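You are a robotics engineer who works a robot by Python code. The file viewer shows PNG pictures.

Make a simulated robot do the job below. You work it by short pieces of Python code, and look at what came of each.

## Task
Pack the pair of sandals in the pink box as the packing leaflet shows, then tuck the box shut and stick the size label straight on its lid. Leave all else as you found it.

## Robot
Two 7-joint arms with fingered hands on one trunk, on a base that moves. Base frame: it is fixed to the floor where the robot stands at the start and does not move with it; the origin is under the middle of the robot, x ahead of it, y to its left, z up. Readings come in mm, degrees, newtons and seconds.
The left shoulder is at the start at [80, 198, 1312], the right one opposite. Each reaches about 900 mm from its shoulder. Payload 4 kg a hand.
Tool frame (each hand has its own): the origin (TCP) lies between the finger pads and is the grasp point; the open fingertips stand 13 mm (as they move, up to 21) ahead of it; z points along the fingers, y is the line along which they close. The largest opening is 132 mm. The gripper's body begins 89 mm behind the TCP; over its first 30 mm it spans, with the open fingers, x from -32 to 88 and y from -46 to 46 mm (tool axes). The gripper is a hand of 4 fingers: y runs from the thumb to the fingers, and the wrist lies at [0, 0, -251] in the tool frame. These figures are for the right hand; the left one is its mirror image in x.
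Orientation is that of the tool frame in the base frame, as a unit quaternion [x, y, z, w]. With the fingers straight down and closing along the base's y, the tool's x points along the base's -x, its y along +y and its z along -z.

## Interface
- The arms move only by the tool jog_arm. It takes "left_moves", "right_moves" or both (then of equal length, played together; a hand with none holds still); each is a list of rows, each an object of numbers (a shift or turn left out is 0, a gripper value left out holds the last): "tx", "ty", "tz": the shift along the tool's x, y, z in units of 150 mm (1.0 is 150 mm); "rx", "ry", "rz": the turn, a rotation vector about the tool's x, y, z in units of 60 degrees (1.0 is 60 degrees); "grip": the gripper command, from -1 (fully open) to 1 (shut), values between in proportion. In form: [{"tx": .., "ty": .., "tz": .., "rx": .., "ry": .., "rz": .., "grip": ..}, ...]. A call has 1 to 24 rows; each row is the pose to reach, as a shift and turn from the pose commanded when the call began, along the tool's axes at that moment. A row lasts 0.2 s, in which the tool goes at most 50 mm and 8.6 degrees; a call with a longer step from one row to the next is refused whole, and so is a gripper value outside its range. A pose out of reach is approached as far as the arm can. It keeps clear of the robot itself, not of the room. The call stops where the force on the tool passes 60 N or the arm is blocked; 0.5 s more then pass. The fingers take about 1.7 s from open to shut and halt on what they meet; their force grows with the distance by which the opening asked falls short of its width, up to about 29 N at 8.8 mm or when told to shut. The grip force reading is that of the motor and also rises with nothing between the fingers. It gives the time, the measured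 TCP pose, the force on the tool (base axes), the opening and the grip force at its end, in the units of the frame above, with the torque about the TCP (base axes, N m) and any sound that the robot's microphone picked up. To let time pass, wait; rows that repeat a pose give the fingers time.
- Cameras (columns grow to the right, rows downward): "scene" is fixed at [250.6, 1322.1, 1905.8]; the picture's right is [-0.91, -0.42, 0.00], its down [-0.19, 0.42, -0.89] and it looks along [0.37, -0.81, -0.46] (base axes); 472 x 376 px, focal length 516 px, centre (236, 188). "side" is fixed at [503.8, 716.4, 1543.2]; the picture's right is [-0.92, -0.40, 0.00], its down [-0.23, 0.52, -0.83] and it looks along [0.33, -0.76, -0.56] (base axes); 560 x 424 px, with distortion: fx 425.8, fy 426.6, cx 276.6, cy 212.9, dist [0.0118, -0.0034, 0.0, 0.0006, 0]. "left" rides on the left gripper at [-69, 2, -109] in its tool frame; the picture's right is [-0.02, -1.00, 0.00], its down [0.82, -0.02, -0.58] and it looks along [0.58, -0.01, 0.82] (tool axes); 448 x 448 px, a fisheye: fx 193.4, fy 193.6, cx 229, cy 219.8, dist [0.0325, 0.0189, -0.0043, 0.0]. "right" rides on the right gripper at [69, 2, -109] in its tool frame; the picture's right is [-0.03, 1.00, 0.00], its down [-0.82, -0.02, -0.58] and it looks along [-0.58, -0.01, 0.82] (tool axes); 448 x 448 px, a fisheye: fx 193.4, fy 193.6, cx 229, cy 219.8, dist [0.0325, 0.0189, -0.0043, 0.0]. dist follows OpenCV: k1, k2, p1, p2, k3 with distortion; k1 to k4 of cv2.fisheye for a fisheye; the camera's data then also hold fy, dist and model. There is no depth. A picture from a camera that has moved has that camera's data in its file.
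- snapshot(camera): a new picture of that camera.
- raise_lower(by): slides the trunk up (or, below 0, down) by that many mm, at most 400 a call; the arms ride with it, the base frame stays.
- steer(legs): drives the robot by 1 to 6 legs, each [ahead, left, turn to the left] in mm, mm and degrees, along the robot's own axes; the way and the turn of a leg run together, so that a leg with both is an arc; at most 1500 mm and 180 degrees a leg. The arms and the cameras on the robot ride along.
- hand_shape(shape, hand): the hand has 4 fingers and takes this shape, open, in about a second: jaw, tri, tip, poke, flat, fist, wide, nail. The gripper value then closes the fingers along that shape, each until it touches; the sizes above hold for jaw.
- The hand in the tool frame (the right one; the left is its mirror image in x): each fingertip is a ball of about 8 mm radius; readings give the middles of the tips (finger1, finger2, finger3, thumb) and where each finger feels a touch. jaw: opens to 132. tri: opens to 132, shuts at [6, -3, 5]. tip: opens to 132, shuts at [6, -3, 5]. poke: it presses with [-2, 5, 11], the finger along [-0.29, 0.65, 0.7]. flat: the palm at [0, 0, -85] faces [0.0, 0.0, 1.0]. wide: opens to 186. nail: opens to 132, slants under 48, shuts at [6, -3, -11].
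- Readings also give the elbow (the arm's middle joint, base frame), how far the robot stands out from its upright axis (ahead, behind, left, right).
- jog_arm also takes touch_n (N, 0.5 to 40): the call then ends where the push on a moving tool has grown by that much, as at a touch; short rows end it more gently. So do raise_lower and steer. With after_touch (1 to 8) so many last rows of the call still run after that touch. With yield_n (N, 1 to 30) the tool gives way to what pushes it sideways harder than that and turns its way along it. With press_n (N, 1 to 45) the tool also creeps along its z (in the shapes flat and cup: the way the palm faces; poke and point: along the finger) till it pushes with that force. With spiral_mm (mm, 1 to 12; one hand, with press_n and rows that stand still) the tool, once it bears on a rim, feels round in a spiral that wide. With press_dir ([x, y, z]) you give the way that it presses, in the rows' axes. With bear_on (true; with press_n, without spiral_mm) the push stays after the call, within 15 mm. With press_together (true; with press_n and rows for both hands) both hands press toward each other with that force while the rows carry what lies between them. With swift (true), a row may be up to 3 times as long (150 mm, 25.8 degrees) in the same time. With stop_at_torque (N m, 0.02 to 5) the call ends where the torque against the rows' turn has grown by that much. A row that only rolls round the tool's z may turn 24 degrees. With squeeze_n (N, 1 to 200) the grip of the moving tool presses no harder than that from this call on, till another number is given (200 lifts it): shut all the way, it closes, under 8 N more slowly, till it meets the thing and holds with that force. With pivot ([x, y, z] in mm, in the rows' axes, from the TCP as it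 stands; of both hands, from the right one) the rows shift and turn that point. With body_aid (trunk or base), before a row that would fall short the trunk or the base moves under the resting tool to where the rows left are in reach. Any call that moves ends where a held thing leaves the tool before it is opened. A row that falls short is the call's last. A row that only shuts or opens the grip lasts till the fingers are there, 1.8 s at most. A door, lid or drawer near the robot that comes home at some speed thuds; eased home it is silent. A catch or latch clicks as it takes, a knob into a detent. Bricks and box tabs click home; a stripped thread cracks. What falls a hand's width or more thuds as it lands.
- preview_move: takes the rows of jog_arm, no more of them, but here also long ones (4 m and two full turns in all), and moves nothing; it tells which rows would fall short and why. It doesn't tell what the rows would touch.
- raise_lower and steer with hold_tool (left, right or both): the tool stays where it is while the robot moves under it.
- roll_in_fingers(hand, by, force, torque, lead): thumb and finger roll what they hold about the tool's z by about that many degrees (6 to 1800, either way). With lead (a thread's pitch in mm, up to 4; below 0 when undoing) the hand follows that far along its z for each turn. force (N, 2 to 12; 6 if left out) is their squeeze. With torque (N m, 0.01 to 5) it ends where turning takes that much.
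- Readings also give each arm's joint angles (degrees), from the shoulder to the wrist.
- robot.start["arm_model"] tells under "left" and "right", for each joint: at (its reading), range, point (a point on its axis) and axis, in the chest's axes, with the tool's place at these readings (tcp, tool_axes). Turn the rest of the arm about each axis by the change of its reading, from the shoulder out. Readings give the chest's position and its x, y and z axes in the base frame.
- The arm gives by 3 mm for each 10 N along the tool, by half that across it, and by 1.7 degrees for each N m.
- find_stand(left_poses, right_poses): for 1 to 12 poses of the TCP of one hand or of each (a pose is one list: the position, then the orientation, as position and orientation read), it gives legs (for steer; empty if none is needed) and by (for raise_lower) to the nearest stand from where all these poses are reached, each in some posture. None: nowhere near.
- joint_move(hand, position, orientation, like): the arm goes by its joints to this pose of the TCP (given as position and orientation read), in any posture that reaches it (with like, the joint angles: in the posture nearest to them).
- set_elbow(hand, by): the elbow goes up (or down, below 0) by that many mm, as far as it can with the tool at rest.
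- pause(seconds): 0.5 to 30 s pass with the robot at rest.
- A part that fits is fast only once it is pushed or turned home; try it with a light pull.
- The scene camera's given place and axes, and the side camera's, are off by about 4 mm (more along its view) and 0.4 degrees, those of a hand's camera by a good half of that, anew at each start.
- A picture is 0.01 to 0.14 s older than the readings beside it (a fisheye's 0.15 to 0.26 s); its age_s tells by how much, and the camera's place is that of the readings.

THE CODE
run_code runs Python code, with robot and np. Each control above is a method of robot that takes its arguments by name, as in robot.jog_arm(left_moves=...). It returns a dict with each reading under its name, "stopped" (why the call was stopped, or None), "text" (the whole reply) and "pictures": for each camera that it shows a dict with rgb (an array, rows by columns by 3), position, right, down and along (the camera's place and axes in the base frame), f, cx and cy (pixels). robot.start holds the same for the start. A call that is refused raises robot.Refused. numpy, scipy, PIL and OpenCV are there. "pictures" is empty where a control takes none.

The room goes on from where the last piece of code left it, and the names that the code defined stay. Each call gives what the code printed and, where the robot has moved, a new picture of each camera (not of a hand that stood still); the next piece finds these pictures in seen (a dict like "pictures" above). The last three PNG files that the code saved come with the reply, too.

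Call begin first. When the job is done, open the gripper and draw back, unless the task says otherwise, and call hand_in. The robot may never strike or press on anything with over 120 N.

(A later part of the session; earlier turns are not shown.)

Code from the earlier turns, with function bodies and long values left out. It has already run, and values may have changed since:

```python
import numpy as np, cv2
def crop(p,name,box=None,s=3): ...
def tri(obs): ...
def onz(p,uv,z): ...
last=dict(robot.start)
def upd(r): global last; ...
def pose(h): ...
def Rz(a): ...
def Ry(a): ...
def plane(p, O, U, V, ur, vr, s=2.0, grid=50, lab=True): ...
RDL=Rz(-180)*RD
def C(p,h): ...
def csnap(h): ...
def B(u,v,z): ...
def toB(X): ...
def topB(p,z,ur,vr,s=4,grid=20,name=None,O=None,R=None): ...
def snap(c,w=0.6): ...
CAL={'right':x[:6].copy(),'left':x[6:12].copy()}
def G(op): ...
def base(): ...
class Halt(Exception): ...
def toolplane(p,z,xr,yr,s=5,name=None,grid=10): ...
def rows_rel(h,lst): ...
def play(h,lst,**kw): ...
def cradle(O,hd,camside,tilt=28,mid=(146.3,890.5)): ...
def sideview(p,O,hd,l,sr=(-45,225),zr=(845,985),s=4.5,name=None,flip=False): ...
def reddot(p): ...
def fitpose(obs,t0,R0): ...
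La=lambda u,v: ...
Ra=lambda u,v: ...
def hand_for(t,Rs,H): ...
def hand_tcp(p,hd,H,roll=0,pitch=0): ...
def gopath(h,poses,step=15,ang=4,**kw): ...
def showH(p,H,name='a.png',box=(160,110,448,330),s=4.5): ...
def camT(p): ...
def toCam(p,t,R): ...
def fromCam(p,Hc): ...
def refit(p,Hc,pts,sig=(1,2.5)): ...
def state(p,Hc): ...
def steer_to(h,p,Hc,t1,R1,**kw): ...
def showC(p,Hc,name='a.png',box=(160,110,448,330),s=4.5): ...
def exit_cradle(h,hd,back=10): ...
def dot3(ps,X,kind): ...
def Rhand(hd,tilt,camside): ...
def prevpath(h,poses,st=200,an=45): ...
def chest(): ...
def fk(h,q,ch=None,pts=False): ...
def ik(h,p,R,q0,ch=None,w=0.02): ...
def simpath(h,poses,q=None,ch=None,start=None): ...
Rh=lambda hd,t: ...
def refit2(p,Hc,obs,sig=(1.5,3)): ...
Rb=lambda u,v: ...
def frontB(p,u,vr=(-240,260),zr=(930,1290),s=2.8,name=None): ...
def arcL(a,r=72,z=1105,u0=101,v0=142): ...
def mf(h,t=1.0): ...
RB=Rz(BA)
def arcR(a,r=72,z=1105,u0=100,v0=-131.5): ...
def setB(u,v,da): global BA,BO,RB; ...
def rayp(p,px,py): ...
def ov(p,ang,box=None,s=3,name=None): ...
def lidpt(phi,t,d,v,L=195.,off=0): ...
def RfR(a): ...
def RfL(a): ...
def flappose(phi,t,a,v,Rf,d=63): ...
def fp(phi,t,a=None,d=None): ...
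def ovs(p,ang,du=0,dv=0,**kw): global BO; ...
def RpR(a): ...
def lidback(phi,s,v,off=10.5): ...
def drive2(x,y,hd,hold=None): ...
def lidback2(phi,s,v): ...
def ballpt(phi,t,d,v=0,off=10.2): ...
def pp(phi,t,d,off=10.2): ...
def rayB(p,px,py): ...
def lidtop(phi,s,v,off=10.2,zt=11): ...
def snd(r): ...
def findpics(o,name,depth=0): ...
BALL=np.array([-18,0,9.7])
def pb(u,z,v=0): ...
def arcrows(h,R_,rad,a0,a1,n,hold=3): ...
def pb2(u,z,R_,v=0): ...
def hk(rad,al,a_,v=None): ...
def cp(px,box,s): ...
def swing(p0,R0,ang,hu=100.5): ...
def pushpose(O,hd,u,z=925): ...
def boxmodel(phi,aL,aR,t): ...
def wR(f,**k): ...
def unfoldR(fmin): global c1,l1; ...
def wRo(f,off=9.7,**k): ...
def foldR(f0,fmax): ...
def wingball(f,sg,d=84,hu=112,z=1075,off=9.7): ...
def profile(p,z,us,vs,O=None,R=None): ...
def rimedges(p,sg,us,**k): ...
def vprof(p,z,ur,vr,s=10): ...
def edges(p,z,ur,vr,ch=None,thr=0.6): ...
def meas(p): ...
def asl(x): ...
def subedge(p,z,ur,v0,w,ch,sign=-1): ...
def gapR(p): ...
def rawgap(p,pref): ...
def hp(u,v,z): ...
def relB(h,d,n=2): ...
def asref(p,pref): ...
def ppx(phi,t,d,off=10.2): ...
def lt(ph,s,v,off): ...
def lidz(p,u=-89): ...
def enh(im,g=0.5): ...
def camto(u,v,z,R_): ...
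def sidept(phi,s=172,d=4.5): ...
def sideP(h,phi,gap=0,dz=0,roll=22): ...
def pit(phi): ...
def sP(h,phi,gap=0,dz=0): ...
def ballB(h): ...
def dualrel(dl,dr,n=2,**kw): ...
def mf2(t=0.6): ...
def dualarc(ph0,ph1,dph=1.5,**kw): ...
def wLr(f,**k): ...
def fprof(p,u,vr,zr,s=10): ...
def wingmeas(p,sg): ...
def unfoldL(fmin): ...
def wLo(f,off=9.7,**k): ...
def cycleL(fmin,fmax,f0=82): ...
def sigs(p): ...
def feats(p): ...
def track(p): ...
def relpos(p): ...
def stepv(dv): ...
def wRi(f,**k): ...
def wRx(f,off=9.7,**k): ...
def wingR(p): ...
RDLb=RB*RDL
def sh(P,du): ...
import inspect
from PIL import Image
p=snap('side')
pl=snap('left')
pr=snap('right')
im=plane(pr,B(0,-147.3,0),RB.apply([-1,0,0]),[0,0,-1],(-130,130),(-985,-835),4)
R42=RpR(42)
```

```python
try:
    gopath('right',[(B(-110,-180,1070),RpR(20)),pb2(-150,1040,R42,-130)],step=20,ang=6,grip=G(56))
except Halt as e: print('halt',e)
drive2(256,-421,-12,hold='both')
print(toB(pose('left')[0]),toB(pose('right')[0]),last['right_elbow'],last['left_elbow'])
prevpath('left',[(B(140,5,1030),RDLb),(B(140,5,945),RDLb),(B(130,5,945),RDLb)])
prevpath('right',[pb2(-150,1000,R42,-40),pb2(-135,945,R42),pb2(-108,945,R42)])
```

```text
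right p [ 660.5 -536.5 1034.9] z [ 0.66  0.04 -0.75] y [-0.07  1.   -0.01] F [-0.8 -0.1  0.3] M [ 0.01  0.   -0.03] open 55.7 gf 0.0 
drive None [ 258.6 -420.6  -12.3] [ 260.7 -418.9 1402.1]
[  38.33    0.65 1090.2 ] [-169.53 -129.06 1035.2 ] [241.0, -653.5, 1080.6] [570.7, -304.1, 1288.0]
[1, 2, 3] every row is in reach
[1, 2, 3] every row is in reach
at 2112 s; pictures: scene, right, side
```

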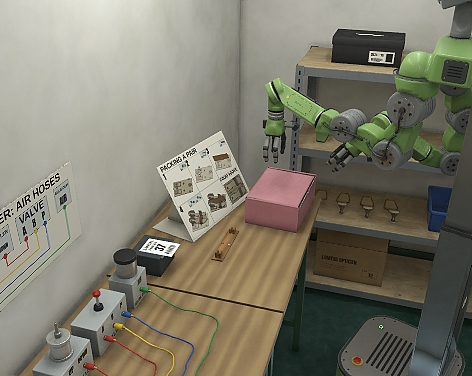

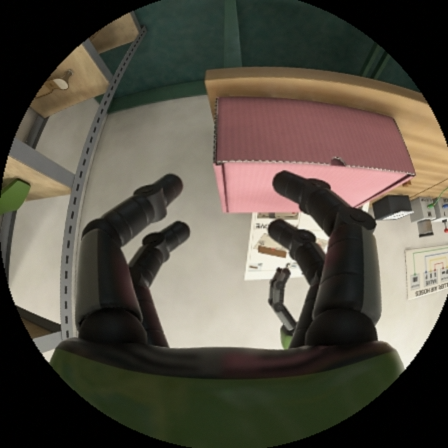

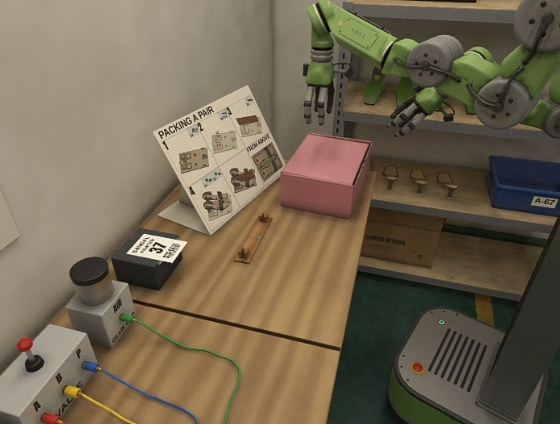

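```python
try:
    gopath('left',[(B(142,0,1030),RDLb)],step=20,grip=G(110))
    gopath('left',[(B(142,0,945),RDLb)],step=10,touch_n=3)
    gopath('right',[pb2(-150,1000,R42,-40),pb2(-135,945,R42)],step=15,touch_n=3)
except Halt as e: print('halt',e)
for u in (137,135,133.5,132,130.5,129):
    gopath('left',[(B(u,0,945),RDLb)],step=3); r=mf('left',.5)
    if r.get('left_touch'): break
print(toB(pose('left')[0]))
```

```text
left p [ 962.9 -384.7 1029.2] z [-0. -0. -1.] y [ 0.07 -1.    0.  ] F [ 0.1 -0.1  0. ] M [ 0.    0.   -0.01] open 110.3 gf 0.1 
left p [ 962.2 -387.7  946.2] z [-0. -0. -1.] y [ 0.07 -1.    0.  ] F [ 0.1  0.3 -0.3] M [-0.01  0.    0.02] open 110.3 gf 0.1 
right p [ 667.2 -408.1  940.6] z [ 0.67  0.05 -0.74] y [-0.07  1.    0.  ] F [-0.6 -0.2 -0.1] M [0.03 0.   0.  ] open 55.7 gf 0.2 
left p [ 957.3 -386.1  944.3] z [ 0.01  0.   -1.  ] y [ 0.07 -1.    0.  ] F [-0.5  0.5  0. ] M [0.02 0.   0.  ] open 110.3 gf 0.0 
  mean [0.4, -0.27, 0.19] M [0.02, -0.02, 0.02] op 110.3 touch None
left p [ 955.  -386.4  943.7] z [-0.01  0.01 -1.  ] y [ 0.07 -1.   -0.01] F [ 0.5 -0.2  0.3] M [ 0.03  0.03 -0.01] open 110.3 gf 0.2 
  mean [0.06, -0.36, -0.24] M [0.0, -0.02, 0.01] op 110.3 touch None
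left p [ 952.3 -386.3  946.3] z [ 0.  0. -1.] y [ 0.07 -1.   -0.  ] F [ 1.1 -0.4  0.7] M [-0.03  0.03 -0.02] open 110.3 gf 0.0 
  mean [0.09, 0.08, 0.04] M [0.01, -0.04, -0.01] op 110.3 touch None
left p [ 952.1 -387.   944.1] z [ 0.  0. -1.] y [ 0.07 -1.   -0.  ] F [-0.5  0.9  0.4] M [ 0.01  0.02 -0.01] open 110.3 gf 0.1 
  mean [0.0, 0.42, 0.38] M [-0.02, 0.01, 0.02] op 110.3 touch None
left p [ 952.  -387.2  944.7] z [-0.01 -0.   -1.  ] y [ 0.06 -1.    0.  ] F [ 1.3  0.2 -0.8] M [0.   0.   0.06] open 110.3 gf 0.1 
    touch [[-25.3, 66.9, -13.6], None, None, None]
  mean [1.7, -0.19, -0.48] M [0.02, 0.02, 0.11] op 110.3 touch [[-25.8, 66.0, -13.7], None, None, [-25.2, -64.4, -13.4]]
[131.96  -0.68 944.7 ]
at 2131 s; pictures: scene, right, left, side
```

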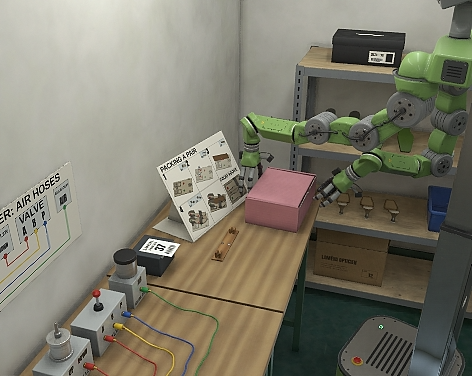

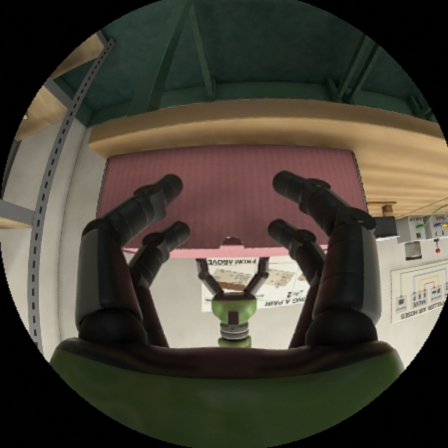

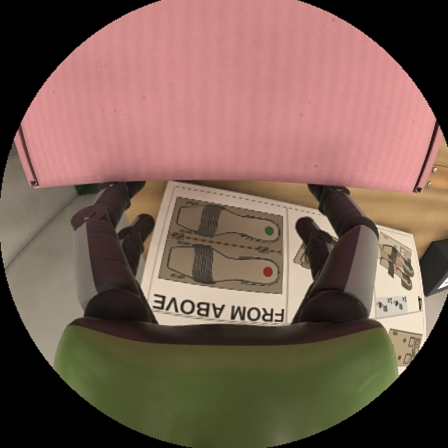

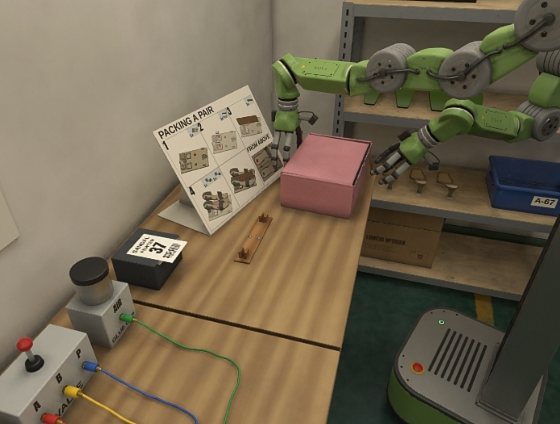

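```python
gopath('right',[pb2(-120,945,R42)],step=4,touch_n=3)
for u in np.arange(-117,-100,1.5):
    gopath('right',[pb2(u,945,R42)],step=3,q=True)
    r=robot.pause(seconds=.5)
    p_,R_=pose('right')
    Fr=RB.inv().apply(r['right_mean force']);Fl=RB.inv().apply(r['left_mean force'])
    print(u,toB(p_+R_.apply(BALL)).round(1),Fr.round(1),Fl.round(1),toB(pose('left')[0]),r.get('right_touch'))
    if Fr[0]<-6: break
pl=snap('left'); 
p=snap('side'); crop(p,'a.png',(260,110,400,230),7)
```

```text
right p [ 680.7 -402.4  938.3] z [ 0.67  0.05 -0.74] y [-0.08  1.    0.  ] F [0.  0.1 0. ] M [ 0.    0.   -0.02] open 55.7 gf 0.1 
-117.0 [-117.3   -0.4  945.5] [-0.   0.2 -0.1] [ 2.  -0.5  0.6] [131.69  -0.26 944.6 ] None
-115.5 [-116.9   -0.   944.8] [-0.1  0.1  0.4] [ 1.8 -0.1  0.2] [131.69  -0.36 944.5 ] None
-114.0 [-112.6    0.2  944.4] [-0.2 -0.1 -0.2] [ 1.9 -0.5  0.4] [131.68  -0.46 944.8 ] None
-112.5 [-112.5    0.3  944.5] [-1.3  0.4 -0.3] [ 1.8  0.  -0. ] [131.59  -0.35 944.4 ] [None, None, [-22.9, -36.0, 13.8], None]
-111.0 [-112.5   -1.   946.5] [-3.7  0.4 -0.4] [ 2.7 -0.   0.5] [131.49  -0.35 944.9 ] [None, [-23.0, 37.7, 15.0], [-22.6, -35.8, 14.9], None]
-109.5 [-109.3    1.7  946.1] [-4.3 -0.1  0.6] [1.3 0.3 0.1] [132.35   0.49 946.  ] [None, [-22.5, 36.0, 13.9], [-22.3, -37.6, 14.0], None]
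-108.0 [-107.5    0.1  946. ] [-5.1  0.8  1.6] [ 1.5 -0.2  0.2] [132.53   0.28 946.2 ] [None, [-23.4, 38.1, 14.2], [-22.5, -36.2, 14.7], None]
-106.5 [-107.3   -1.   945.5] [-6.1  0.4  2.4] [ 3.2  0.2 -0.5] [132.64   0.37 946.5 ] [None, [-22.6, 36.6, 13.7], [-22.5, -35.9, 14.9], None]
at 2144 s; pictures: scene, right, side, a.png
```

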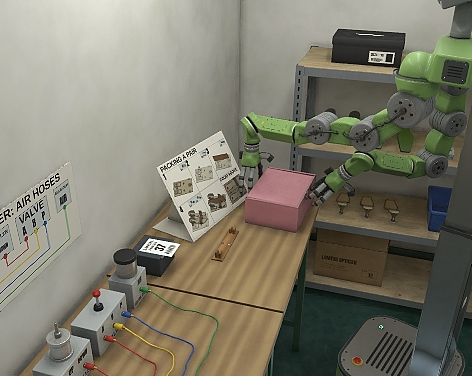

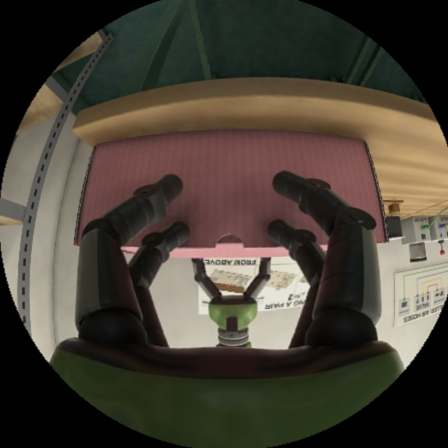

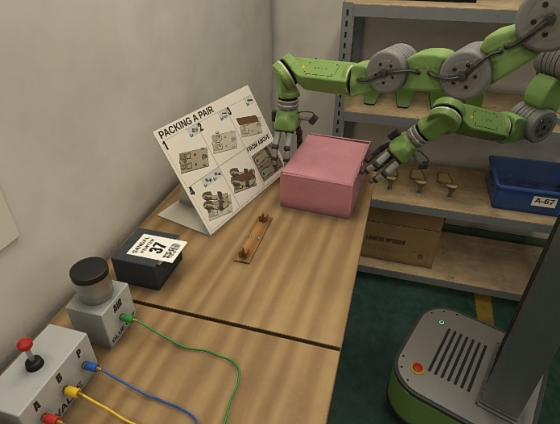

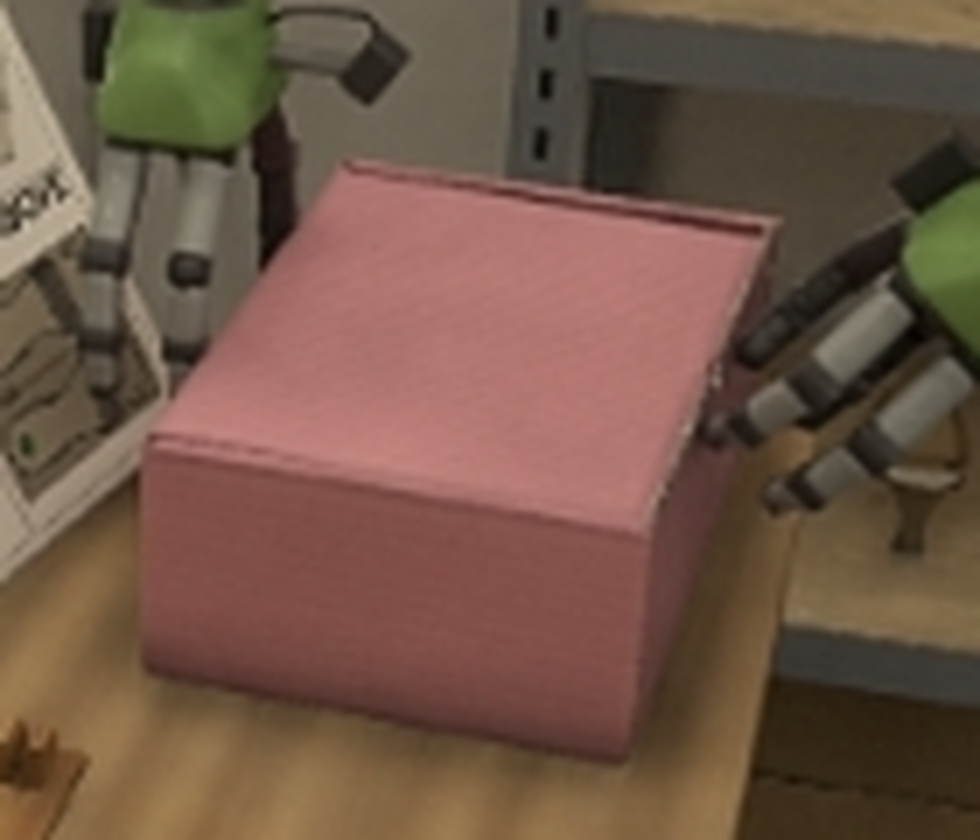

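```python
gopath('right',[pb2(-116,945,R42)],step=2,q=True)
gopath('right',[pb2(-150,950,R42)],step=10)
gopath('left',[(B(142,0,946),RDLb)],step=4,q=True)
gopath('left',[(B(142,0,1030),RDLb),(B(65,0,1110),RDLb)],step=20,grip=G(130))
robot.pause(seconds=1)
p=snap('side'); crop(p,'a.png',(260,110,400,230),7)
pl=snap('left'); topB(pl,961,(-140,140),(-180,180),2.8,20,'b.png')
pr=snap('right'); frontB(pr,-102,(-170,170),(840,990),3,'c.png')
```

```text
right p [ 651.  -405.7  943.6] z [ 0.67  0.05 -0.74] y [-0.07  1.    0.  ] F [ 0.  -0.6  0.2] M [ 0.02 -0.01 -0.01] open 55.2 gf 0.0 
left p [ 884.7 -390.2 1107.7] z [ 0.  0. -1.] y [ 0.07 -1.   -0.  ] F [-0.1  0.1 -0.9] M [0.   0.   0.03] open 131.1 gf 0.0
at 2153 s; pictures: scene, right, left, side, a.png, b.png, c.png
```

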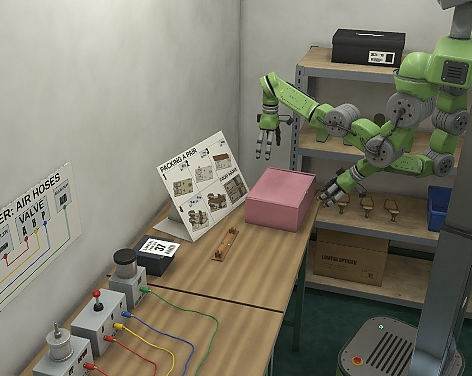

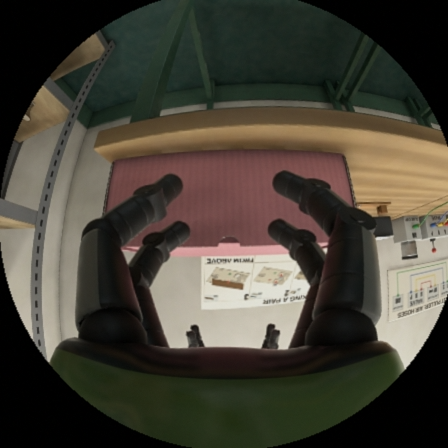

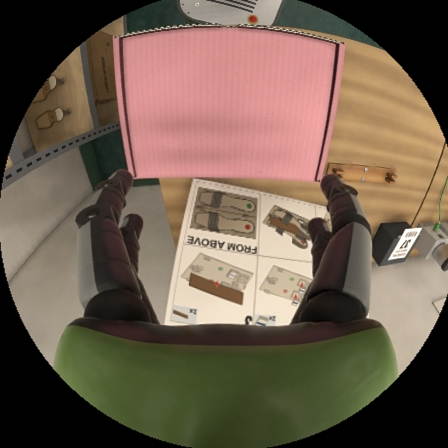

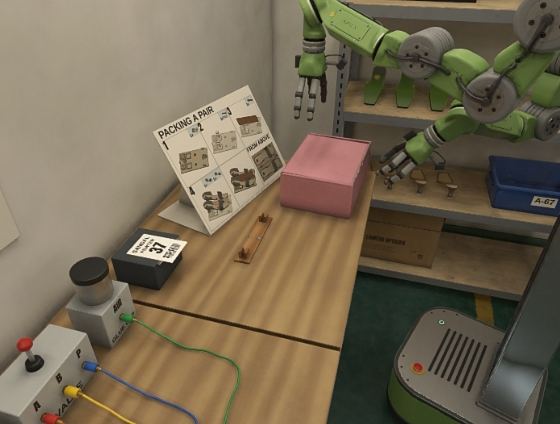

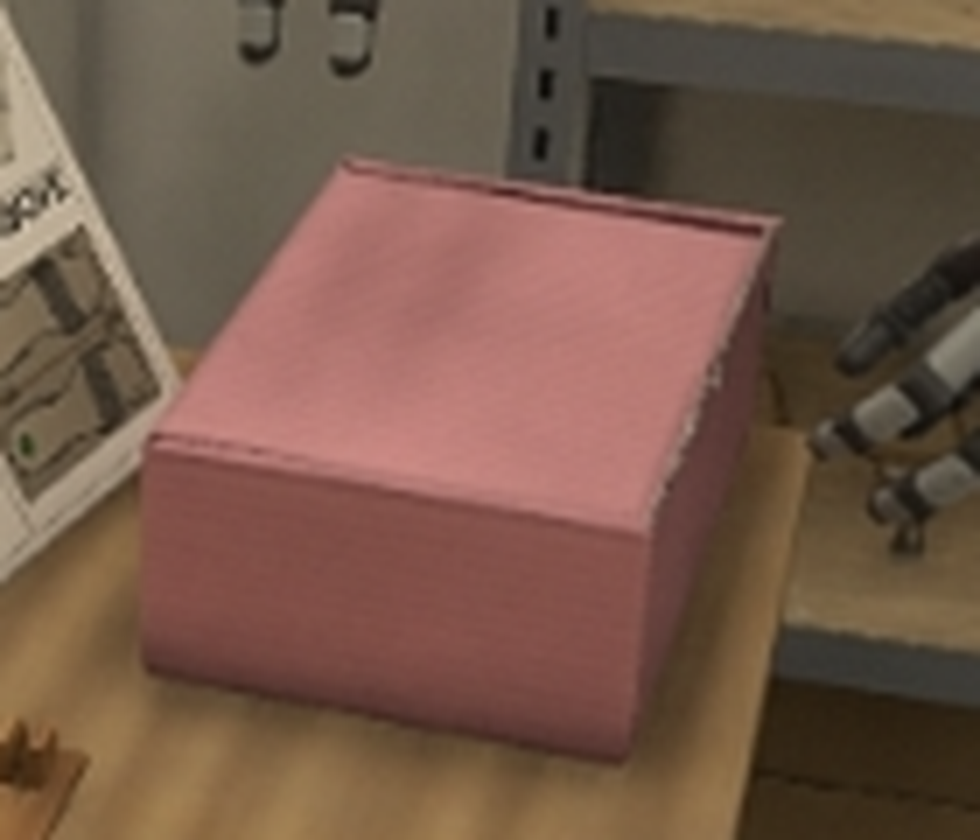

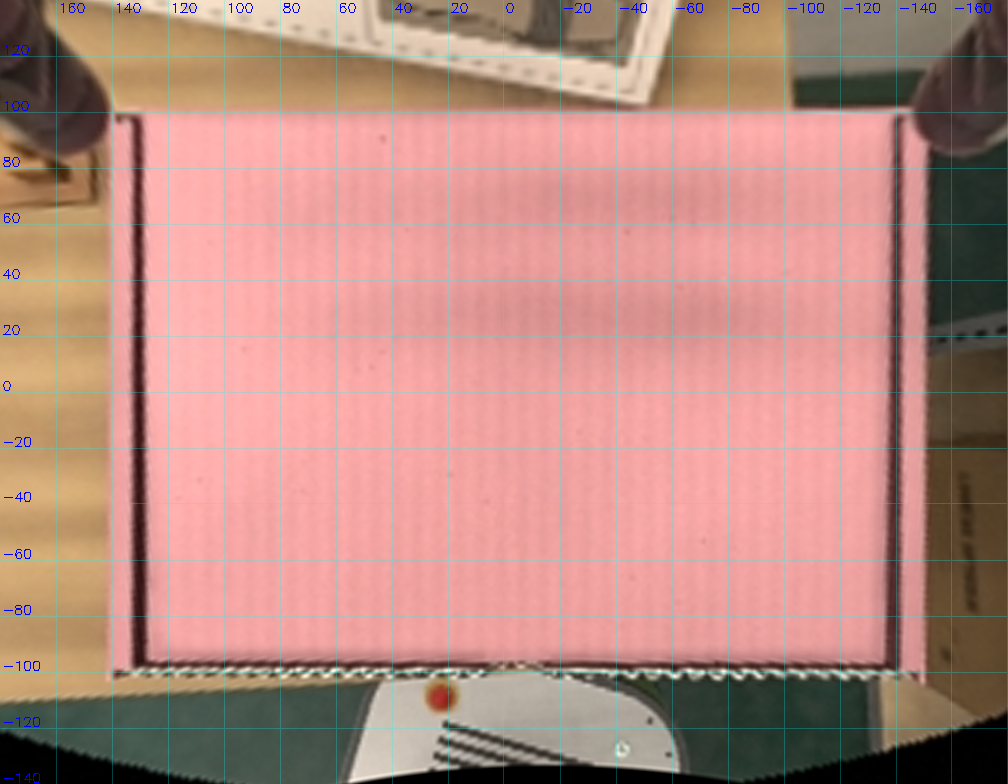

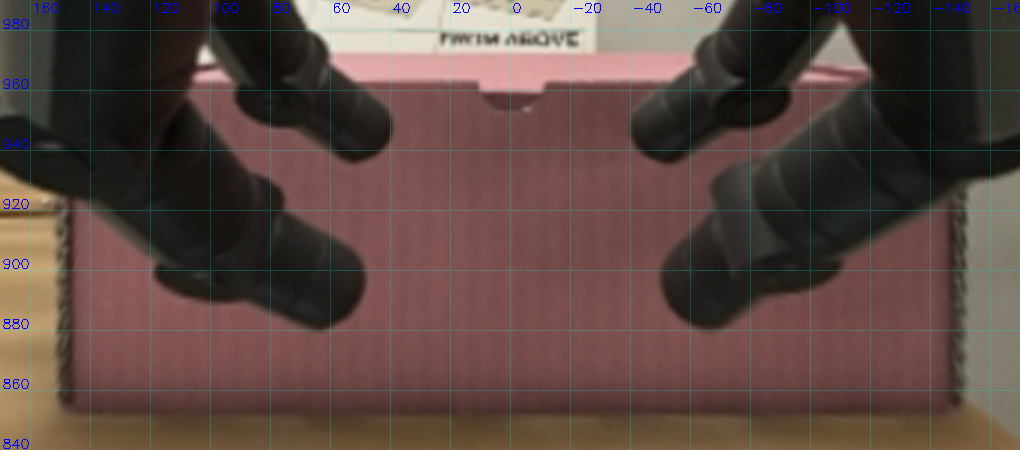

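```python
try:
    gopath('right',[pb2(-160,1020,R42,-60),pb2(-150,1090,R42,-170)],step=20)
    gopath('left',[(B(0,90,1150),RDLb)],step=25)
except Halt as e: print('halt',e)
print(last['right_elbow'],last['left_elbow'],{k:v for k,v in last.items() if 'stand' in k or 'ahead' in k})
r=robot.steer(legs=[[0,0,15.]]); upd(r); print(r['stopped'],base())
drive2(230,-150,3)
print(pose('left')[0],pose('right')[0])
```

```text
right p [ 663.7 -575.5 1087.1] z [ 0.67  0.05 -0.74] y [-0.07  1.    0.  ] F [-0.6  0.7  0. ] M [0.03 0.01 0.01] open 55.4 gf 0.1 
left p [ 822.9 -316.5 1145. ] z [ 0.  0. -1.] y [ 0.07 -1.    0.  ] F [-0.6  0.1 -0.5] M [-0.01 -0.04  0.04] open 131.1 gf 0.1 
    ['left hand out of reach, approached as far as the arm can: row 5 (row 5: joint 3, 6 at its end (1 is at the shoulder); short by 15.0 mm and 0.0 degrees)']
halt ['left hand out of reach, approached as far as the arm can: row 5 (row 5: joint 3, 6 at its end (1 is at the shoulder); short by 15.0 mm and 0.0 degrees)']
[256.6, -636.3, 1084.5] [536.8, -269.8, 1284.9] {'stands out': [587.0, 275.0, 305.0, 301.0]}
None [ 257.6 -420.7    2.8]
drive None [ 227.6 -151.9    2.7] [ 232.7 -146.1 1401.1]
[ 749.1   98.9 1144.5] [ 661.3 -193.8 1086.6]
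at 2161 s; pictures: scene, right, left, side
```

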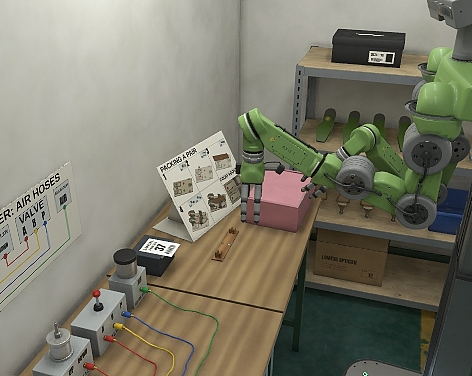

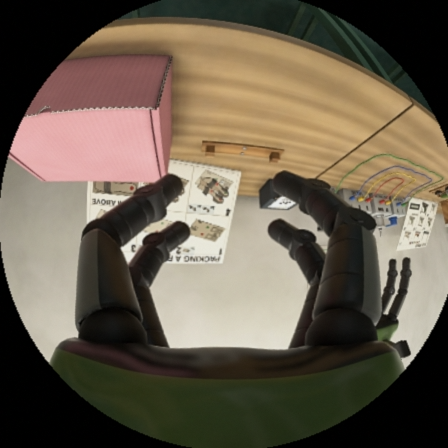

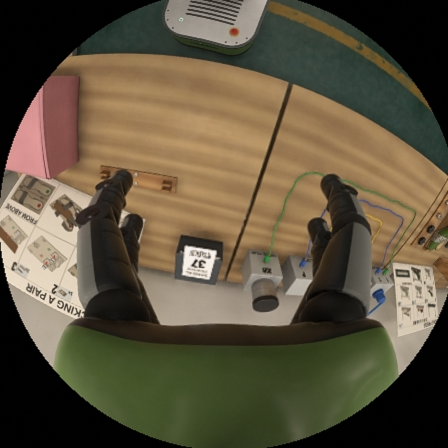

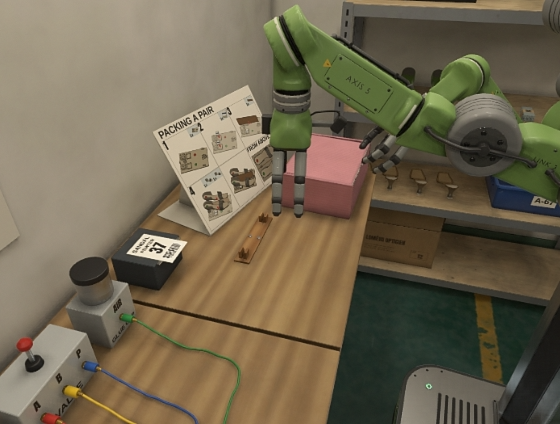

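```python
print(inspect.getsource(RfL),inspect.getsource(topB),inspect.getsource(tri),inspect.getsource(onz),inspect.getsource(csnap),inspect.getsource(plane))
def RL_(hd,pitch): return Rz(hd)*Ry(-pitch)*RB.inv()*RDLb
print(RL_(7,30).as_matrix().round(2))
prevpath('left',[(np.array([900,110,1080.]),RL_(7,30)),(np.array([1020,125,1000.]),RL_(7,30))])
```

```text
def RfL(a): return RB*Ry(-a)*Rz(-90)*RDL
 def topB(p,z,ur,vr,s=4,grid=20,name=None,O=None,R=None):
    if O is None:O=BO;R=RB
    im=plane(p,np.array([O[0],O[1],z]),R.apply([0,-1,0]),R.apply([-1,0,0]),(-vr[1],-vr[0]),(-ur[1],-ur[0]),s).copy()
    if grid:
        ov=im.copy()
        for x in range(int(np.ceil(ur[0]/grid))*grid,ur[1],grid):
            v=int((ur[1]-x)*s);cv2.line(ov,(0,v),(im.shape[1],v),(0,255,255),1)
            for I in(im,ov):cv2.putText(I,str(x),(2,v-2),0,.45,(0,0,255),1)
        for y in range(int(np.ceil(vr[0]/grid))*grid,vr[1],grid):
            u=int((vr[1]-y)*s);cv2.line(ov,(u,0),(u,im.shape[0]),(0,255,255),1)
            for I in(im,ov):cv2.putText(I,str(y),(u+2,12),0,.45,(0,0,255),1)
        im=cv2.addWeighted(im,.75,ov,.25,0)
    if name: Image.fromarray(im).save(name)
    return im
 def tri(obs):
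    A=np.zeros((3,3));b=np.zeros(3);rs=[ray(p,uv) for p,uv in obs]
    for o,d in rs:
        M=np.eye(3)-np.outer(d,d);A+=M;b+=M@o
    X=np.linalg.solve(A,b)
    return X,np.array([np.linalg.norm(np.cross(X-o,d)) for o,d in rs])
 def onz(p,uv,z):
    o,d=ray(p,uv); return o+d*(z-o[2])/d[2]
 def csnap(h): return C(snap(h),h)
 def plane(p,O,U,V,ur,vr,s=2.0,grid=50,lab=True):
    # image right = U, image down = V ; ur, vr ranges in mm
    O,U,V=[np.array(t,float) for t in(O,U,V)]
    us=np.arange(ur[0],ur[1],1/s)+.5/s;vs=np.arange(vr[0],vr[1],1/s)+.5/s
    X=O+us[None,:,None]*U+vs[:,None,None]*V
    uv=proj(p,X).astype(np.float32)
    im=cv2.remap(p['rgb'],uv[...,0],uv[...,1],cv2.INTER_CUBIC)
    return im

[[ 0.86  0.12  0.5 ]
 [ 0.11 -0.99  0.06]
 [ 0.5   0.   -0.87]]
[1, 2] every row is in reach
at 2161 s; pictures: scene, side
```

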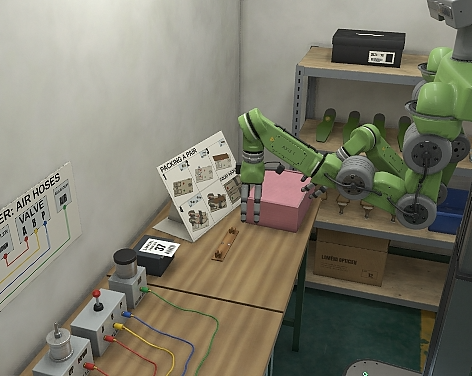

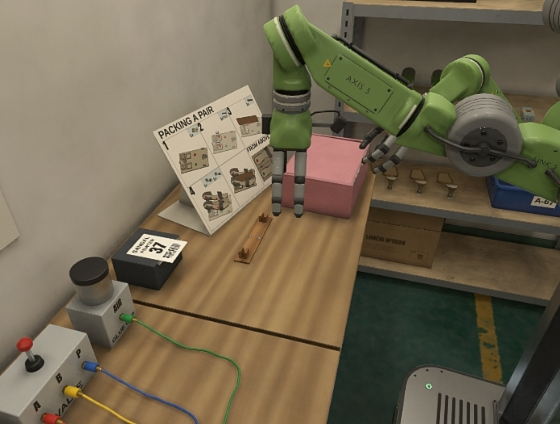

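```python
gopath('left',[(np.array([900,110,1080.]),RL_(7,30)),(np.array([1010,122,1000.]),RL_(7,30))],step=25,grip=G(100))
robot.pause(seconds=.5); L1=snap('left'); crop(L1,'a.png',(130,70,330,270),5)
gopath('left',[(np.array([1060,125,1020.]),RL_(7,22))],step=15,grip=G(100))
robot.pause(seconds=.5); L2=snap('left'); crop(L2,'b.png',(130,50,330,250),5)
topB(L2,931,(-90,90),(-90,90),5,10,'c.png',O=np.array([1050,128,0.]),R=Rz(7));
```

```text
left p [1011.5  120.7  999.2] z [ 0.49  0.06 -0.87] y [ 0.12 -0.99 -0.  ] F [0.1 0.2 0.2] M [-0.01  0.02  0.01] open 96.3 gf 0.1 
left p [1035.5  122.9 1010.7] z [ 0.44  0.06 -0.9 ] y [ 0.13 -0.99 -0.  ] F [ 0.4 -0.4  0.2] M [-0.03 -0.03 -0.01] open 96.3 gf 0.0 
    ['left hand out of reach, approached as far as the arm can: row 3 (row 3: the arm is stretched; short by 13.0 mm and 2.0 degrees)']
Traceback (most recent call last):
  File "code297", line 3, in <module>
    gopath('left',[(np.array([1060,125,1020.]),RL_(7,22))],step=15,grip=G(100))
    ~~~~~~^^^^^^^^^^^^^^^^^^^^^^^^^^^^^^^^^^^^^^^^^^^^^^^^^^^^^^^^^^^^^^^^^^^^^
  File "code76", line 18, in gopath
    return follow(h,path,**kw)
  File "code39", line 19, in follow
    chk(r,kw)
    ~~~^^^^^^
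  File "code39", line 5, in chk
    raise Halt(r['stopped'] or [l for l in r['text'].split('\n') if 'out of reach' in l])
Halt: ['left hand out of reach, approached as far as the arm can: row 3 (row 3: the arm is stretched; short by 13.0 mm and 2.0 degrees)']
at 2167 s; pictures: scene, left, side, a.png
```

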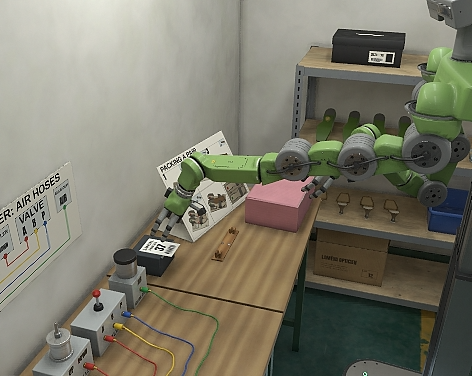

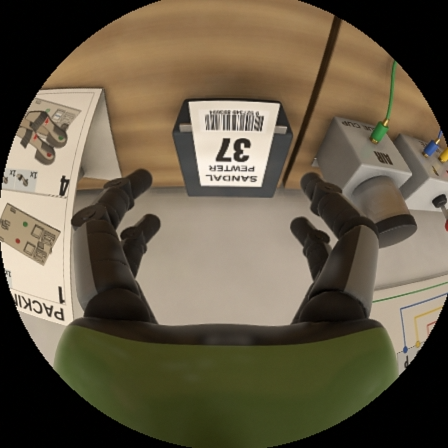

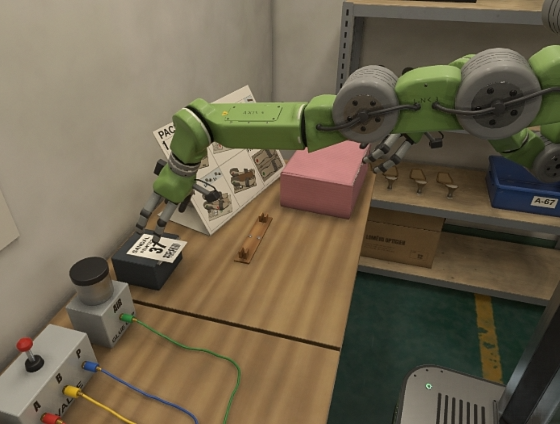

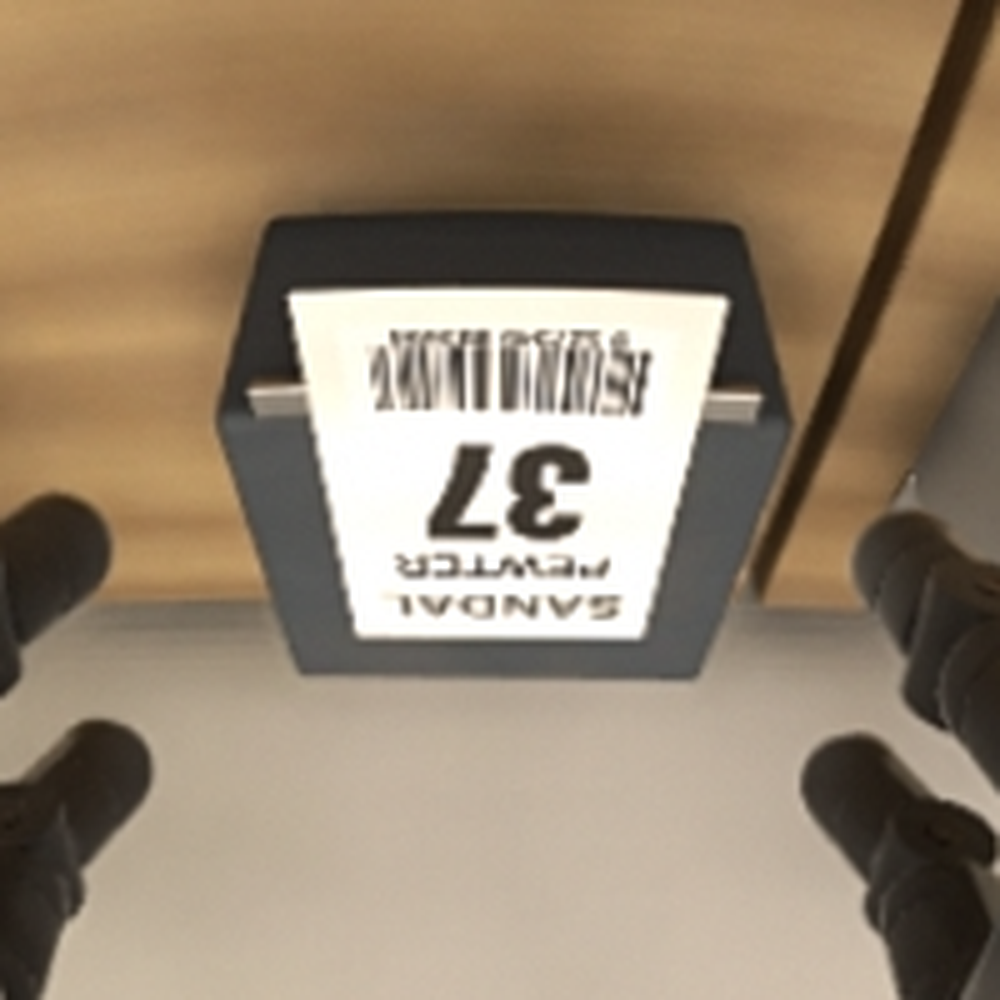

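```python
L2=snap('left'); crop(L2,'b.png',(130,50,330,250),5)
gopath('left',[(np.array([960,40,1010.]),RL_(7,35))],step=20)
robot.pause(seconds=.5); L3=snap('left')
gopath('left',[(np.array([960,200,1040.]),RL_(7,35))],step=20)
robot.pause(seconds=.5); L4=snap('left')
crop(L3,'c.png',(190,80,390,280),5); crop(L4,'d.png',(70,70,270,270),5)
```

```text
left p [ 960.2   39.7 1010.6] z [ 0.56  0.06 -0.82] y [ 0.12 -0.99  0.01] F [-0.1  0.2 -0.4] M [ 0.01 -0.02 -0.02] open 96.3 gf 0.2 
left p [ 958.6  200.9 1039.2] z [ 0.57  0.07 -0.82] y [ 0.12 -0.99 -0.01] F [-0.3  0.1 -0.2] M [-0.01  0.01  0.01] open 96.3 gf 0.0
at 2175 s; pictures: scene, left, side, b.png, c.png, d.png
```

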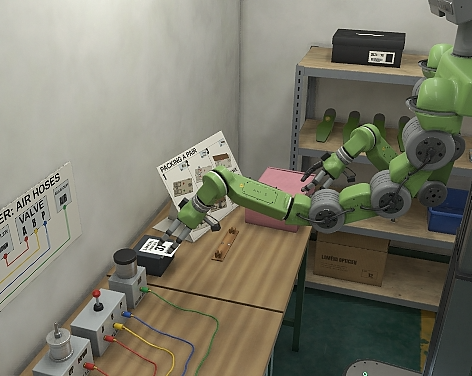

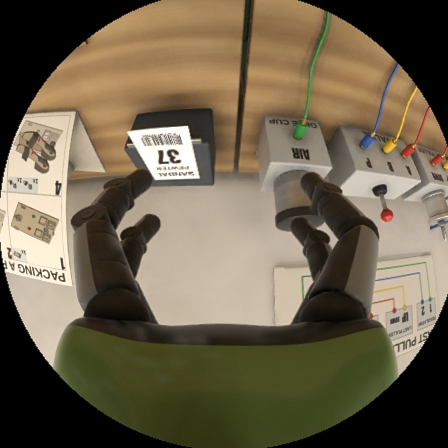

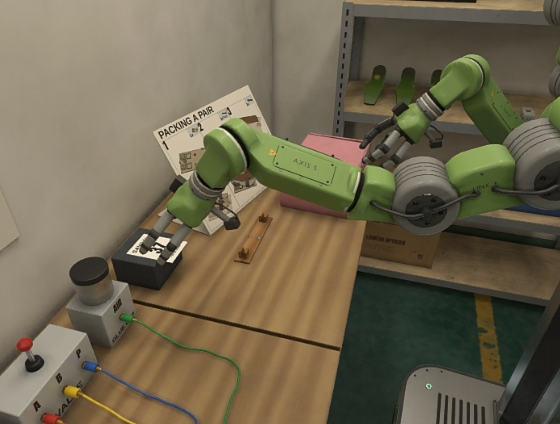

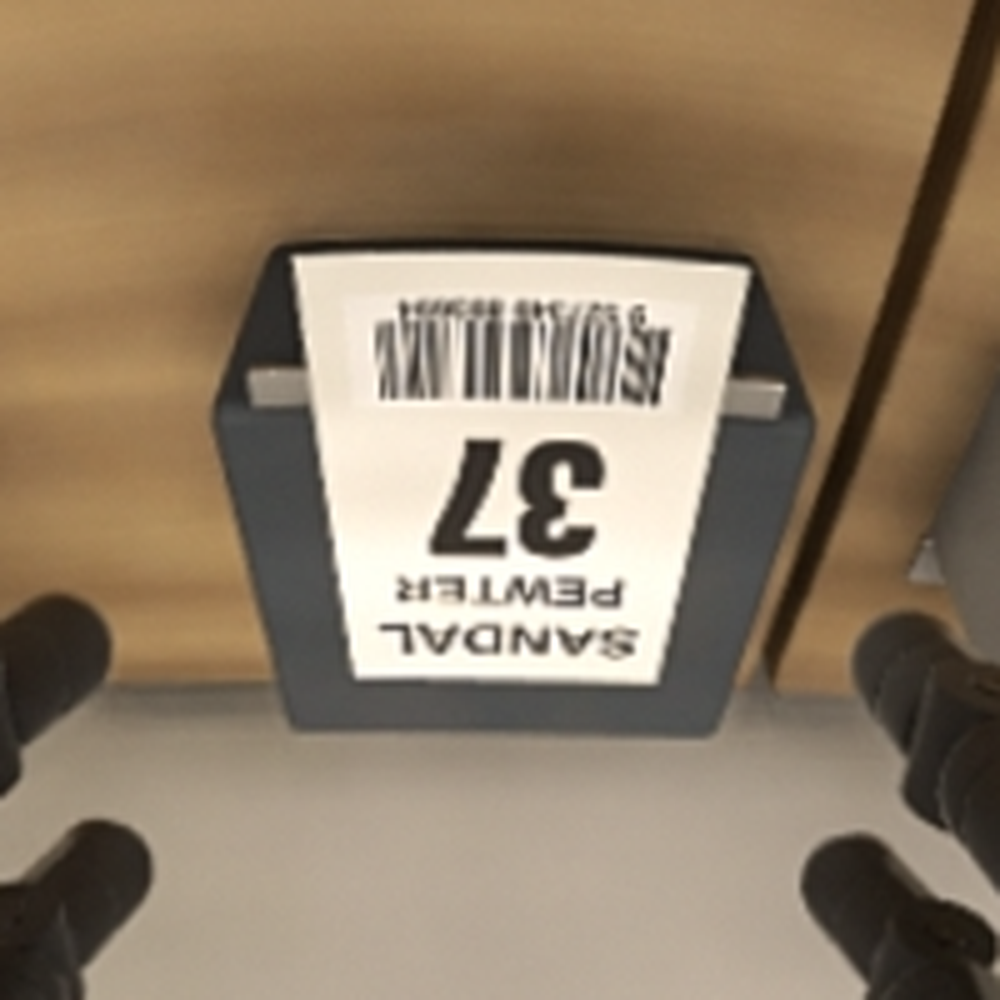

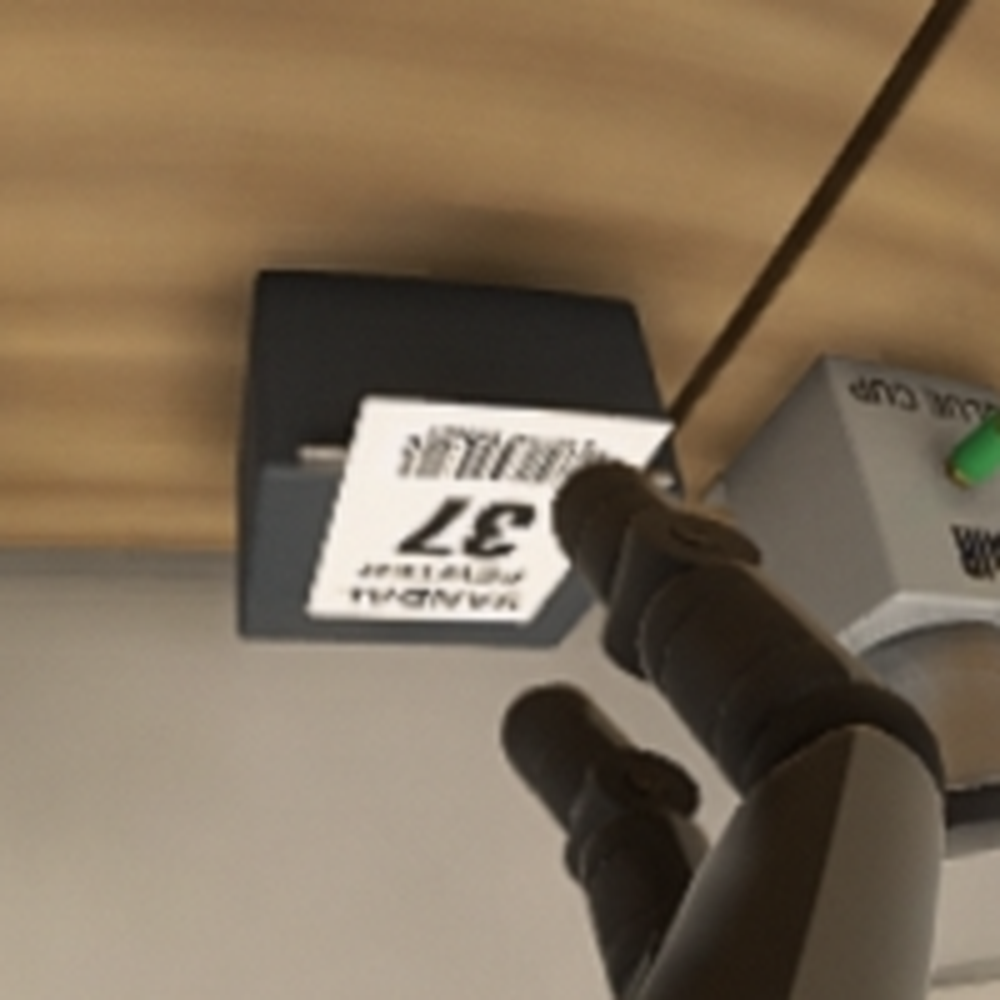

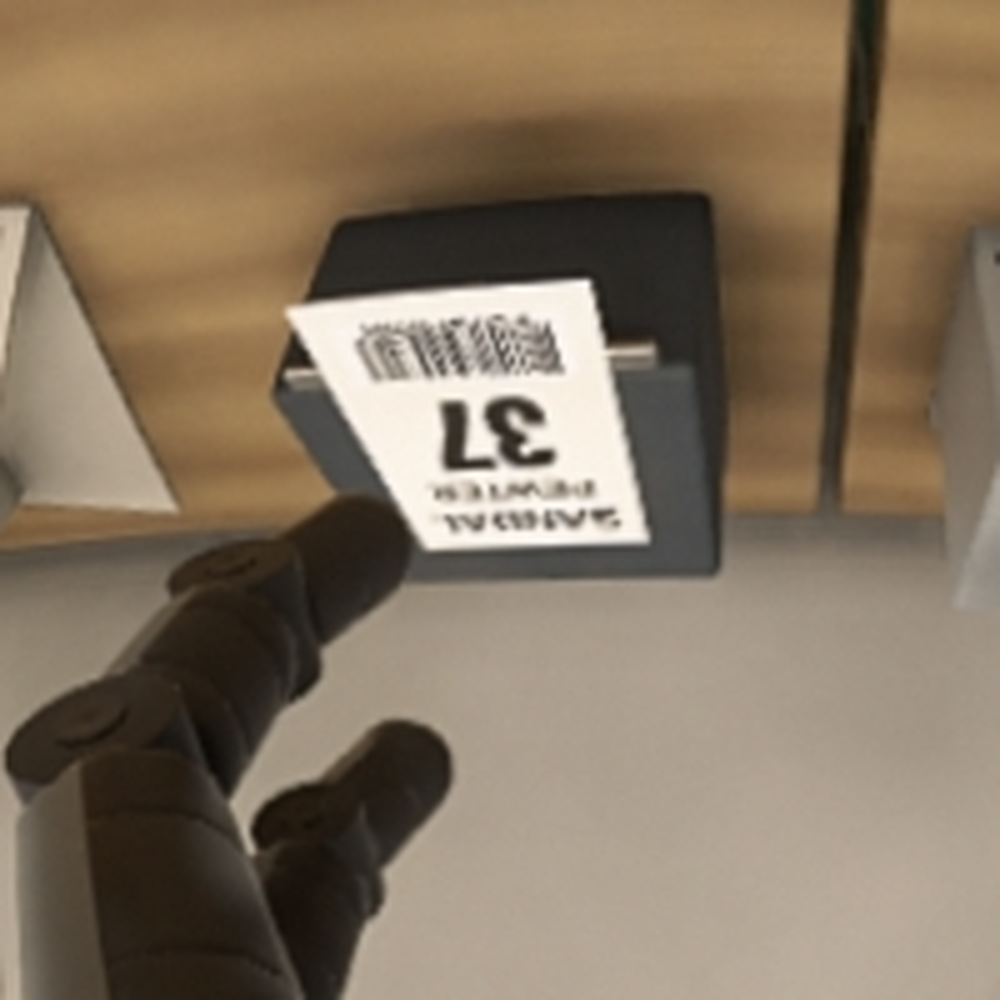

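```python
def px(o,xy,s=5): return (o[0]+xy[0]/s-.5,o[1]+xy[1]/s-.5)
o1,o2,o3,o4=(130,70),(130,50),(190,80),(70,70)
obs={'BR':[(L1,px(o1,(288,293))),(L2,px(o2,(293,255))),(L3,px(o3,(364,396))),(L4,px(o4,(286,307)))],
'BL':[(L1,px(o1,(728,296))),(L2,px(o2,(751,267))),(L3,px(o3,(673,422))),(L4,px(o4,(590,279)))],
'TR':[(L1,px(o1,(356,637))),(L2,px(o2,(354,680))),(L3,px(o3,(306,616))),(L4,px(o4,(424,550)))],
'TL':[(L1,px(o1,(643,639))),(L2,px(o2,(659,685))),(L3,px(o3,(527,622))),(L4,px(o4,(651,543)))],
'edgeR':[(L1,px(o1,(248,392))),(L2,px(o2,(248,373))),(L3,px(o3,(298,452))),(L4,px(o4,(285,375)))],
'edgeL':[(L1,px(o1,(762,398))),(L2,px(o2,(785,385))),(L4,px(o4,(657,348)))]}
LC={}
for k,v in obs.items():
    X,e=tri(v); LC[k]=X; print(k,X.round(1),e.round(1))
for a,b in (('BR','BL'),('TR','TL'),('BR','TR'),('BL','TL'),('edgeR','edgeL')):
    d=LC[b]-LC[a]; print(a,b,np.linalg.norm(d).round(1),np.degrees(np.arctan2(d[1],d[0])).round(1))
```

```text
BR [1006.1   82.7  922.5] [1.  0.6 0.5 0.8]
BL [995.6 158.8 922.6] [1.1 1.3 0.4 0.7]
TR [1119.4   97.2  924.1] [1.3 1.1 0.7 0.4]
TL [1111.3  174.5  922.3] [1.1 1.6 0.5 0.4]
edgeR [1032.7   73.9  921.2] [1.1 0.8 0.5 1. ]
edgeL [1019.   174.1  921.6] [1.1 0.9 0.5]
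BR BL 76.8 97.8
TR TL 77.7 96.0
BR TR 114.3 7.3
BL TL 116.8 7.7
edgeR edgeL 101.1 97.8
at 2175 s; pictures: none, as the robot has not moved
```

```python
for k,v in obs.items():
    X,e=tri([(C(p,'left'),uv) for p,uv in v]); LC[k]=X; print(k,X.round(1),e.round(1))
print(CAL)
def RH(hd,down=0): return Rz(hd)*Ry(down-90)*Rz(-90)*RDL
print(RH(7.3).as_matrix().round(2)); print(RH(7.3,25).as_matrix().round(2))
LO=(LC['BR']+LC['BL'])/2; RLb=Rz(7.3)
def Lp(a,b=0,c=0): return LO+RLb.apply([a,b,c])
prevpath('left',[(np.array([880,130,1060.]),RH(7.3,45)),(Lp(-90,0,60),RH(7.3,10)),(Lp(-50),RH(7.3)),(Lp(6),RH(7.3))])
print(last['left_joints'] if 'left_joints' in last else [k for k in last])
```

```text
BR [1007.    85.2  923.9] [1.4 0.2 0.8 1.2]
BL [995.8 161.2 924.5] [1.4 0.8 0.8 0.9]
TR [1120.1  100.7  925.7] [1.7 0.8 1.  0.5]
TL [1111.3  177.9  924.3] [1.4 1.2 0.8 0.1]
edgeR [1033.7   76.6  922.6] [1.5 0.5 0.7 1.4]
edgeL [1019.9  176.8  922.7] [1.1 0.9 0.7]
{'right': array([ 1.39, -1.4 ,  5.2 ,  0.18, -0.09, -0.06]), 'left': array([ 0.25,  1.8 , -0.  , -0.03,  0.59,  0.12])}
[[ 0.13  0.    0.99]
 [-0.99 -0.    0.13]
 [ 0.   -1.    0.  ]]
[[ 0.13 -0.42  0.9 ]
 [-0.99 -0.05  0.12]
 [ 0.   -0.91 -0.42]]
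[2, 3, 4, 5] left hand would fall short: row 4, 5 (row 4: the arm can't take that pose from this posture; short by 59.0 mm and 9.0 degrees; the last pose is in reach with the trunk moved by -100.0 mm; with body_aid the robot looks for a place from which the rows are in reach)
['stopped', 'text', 't', 'left_position', 'left_orientation', 'left_ft_force', 'left_moment', 'left_opening', 'left_grip_force', 'left_shape', 'left_fingertips', 'left_joint angles', 'left_elbow', 'right_position', 'right_orientation', 'right_ft_force', 'right_moment', 'right_opening', 'right_grip_force', 'right_shape', 'right_fingertips', 'right_joint angles', 'right_elbow', 'trunk travel left (down, up)', 'robot x, y, heading', 'stands out', 'chest position', 'chest axes', 'pictures', 'arm_model', 'left hand out of reach, approached as far as the arm can', "left joints allow a turn about the tool's z of", "right joints allow a turn about the tool's z of", 'taken', 'left_mean force', 'right_mean force', 'right_touch', 'stopped in row 9 (right hand)', 'stopped in row 5 (right hand)', 'left_touch', 'right hand out of reach, approached as far as the arm can', 'stops so far', 'stopped in row 3 (right hand)', 'stopped in row 8 (right hand)', 'stopped in row 22 (left hand)', 'stopped in row 4 (left hand)', 'stopped in row 11 (right hand)', 'stopped in row 13 (right hand)', 'stopped in row 6 (right hand)', 'stopped in row 22 (right hand)', 'stopped in row 4 (right hand)', 'stopped in row 10 (right hand)', 'cut short', 'stopped in row 5 (left hand)', 'stopped in row 10 (left hand)', 'stopped in row 7 (left hand)', 'stopped in row 8 (left hand)']
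at 2175 s; pictures: scene, side
```

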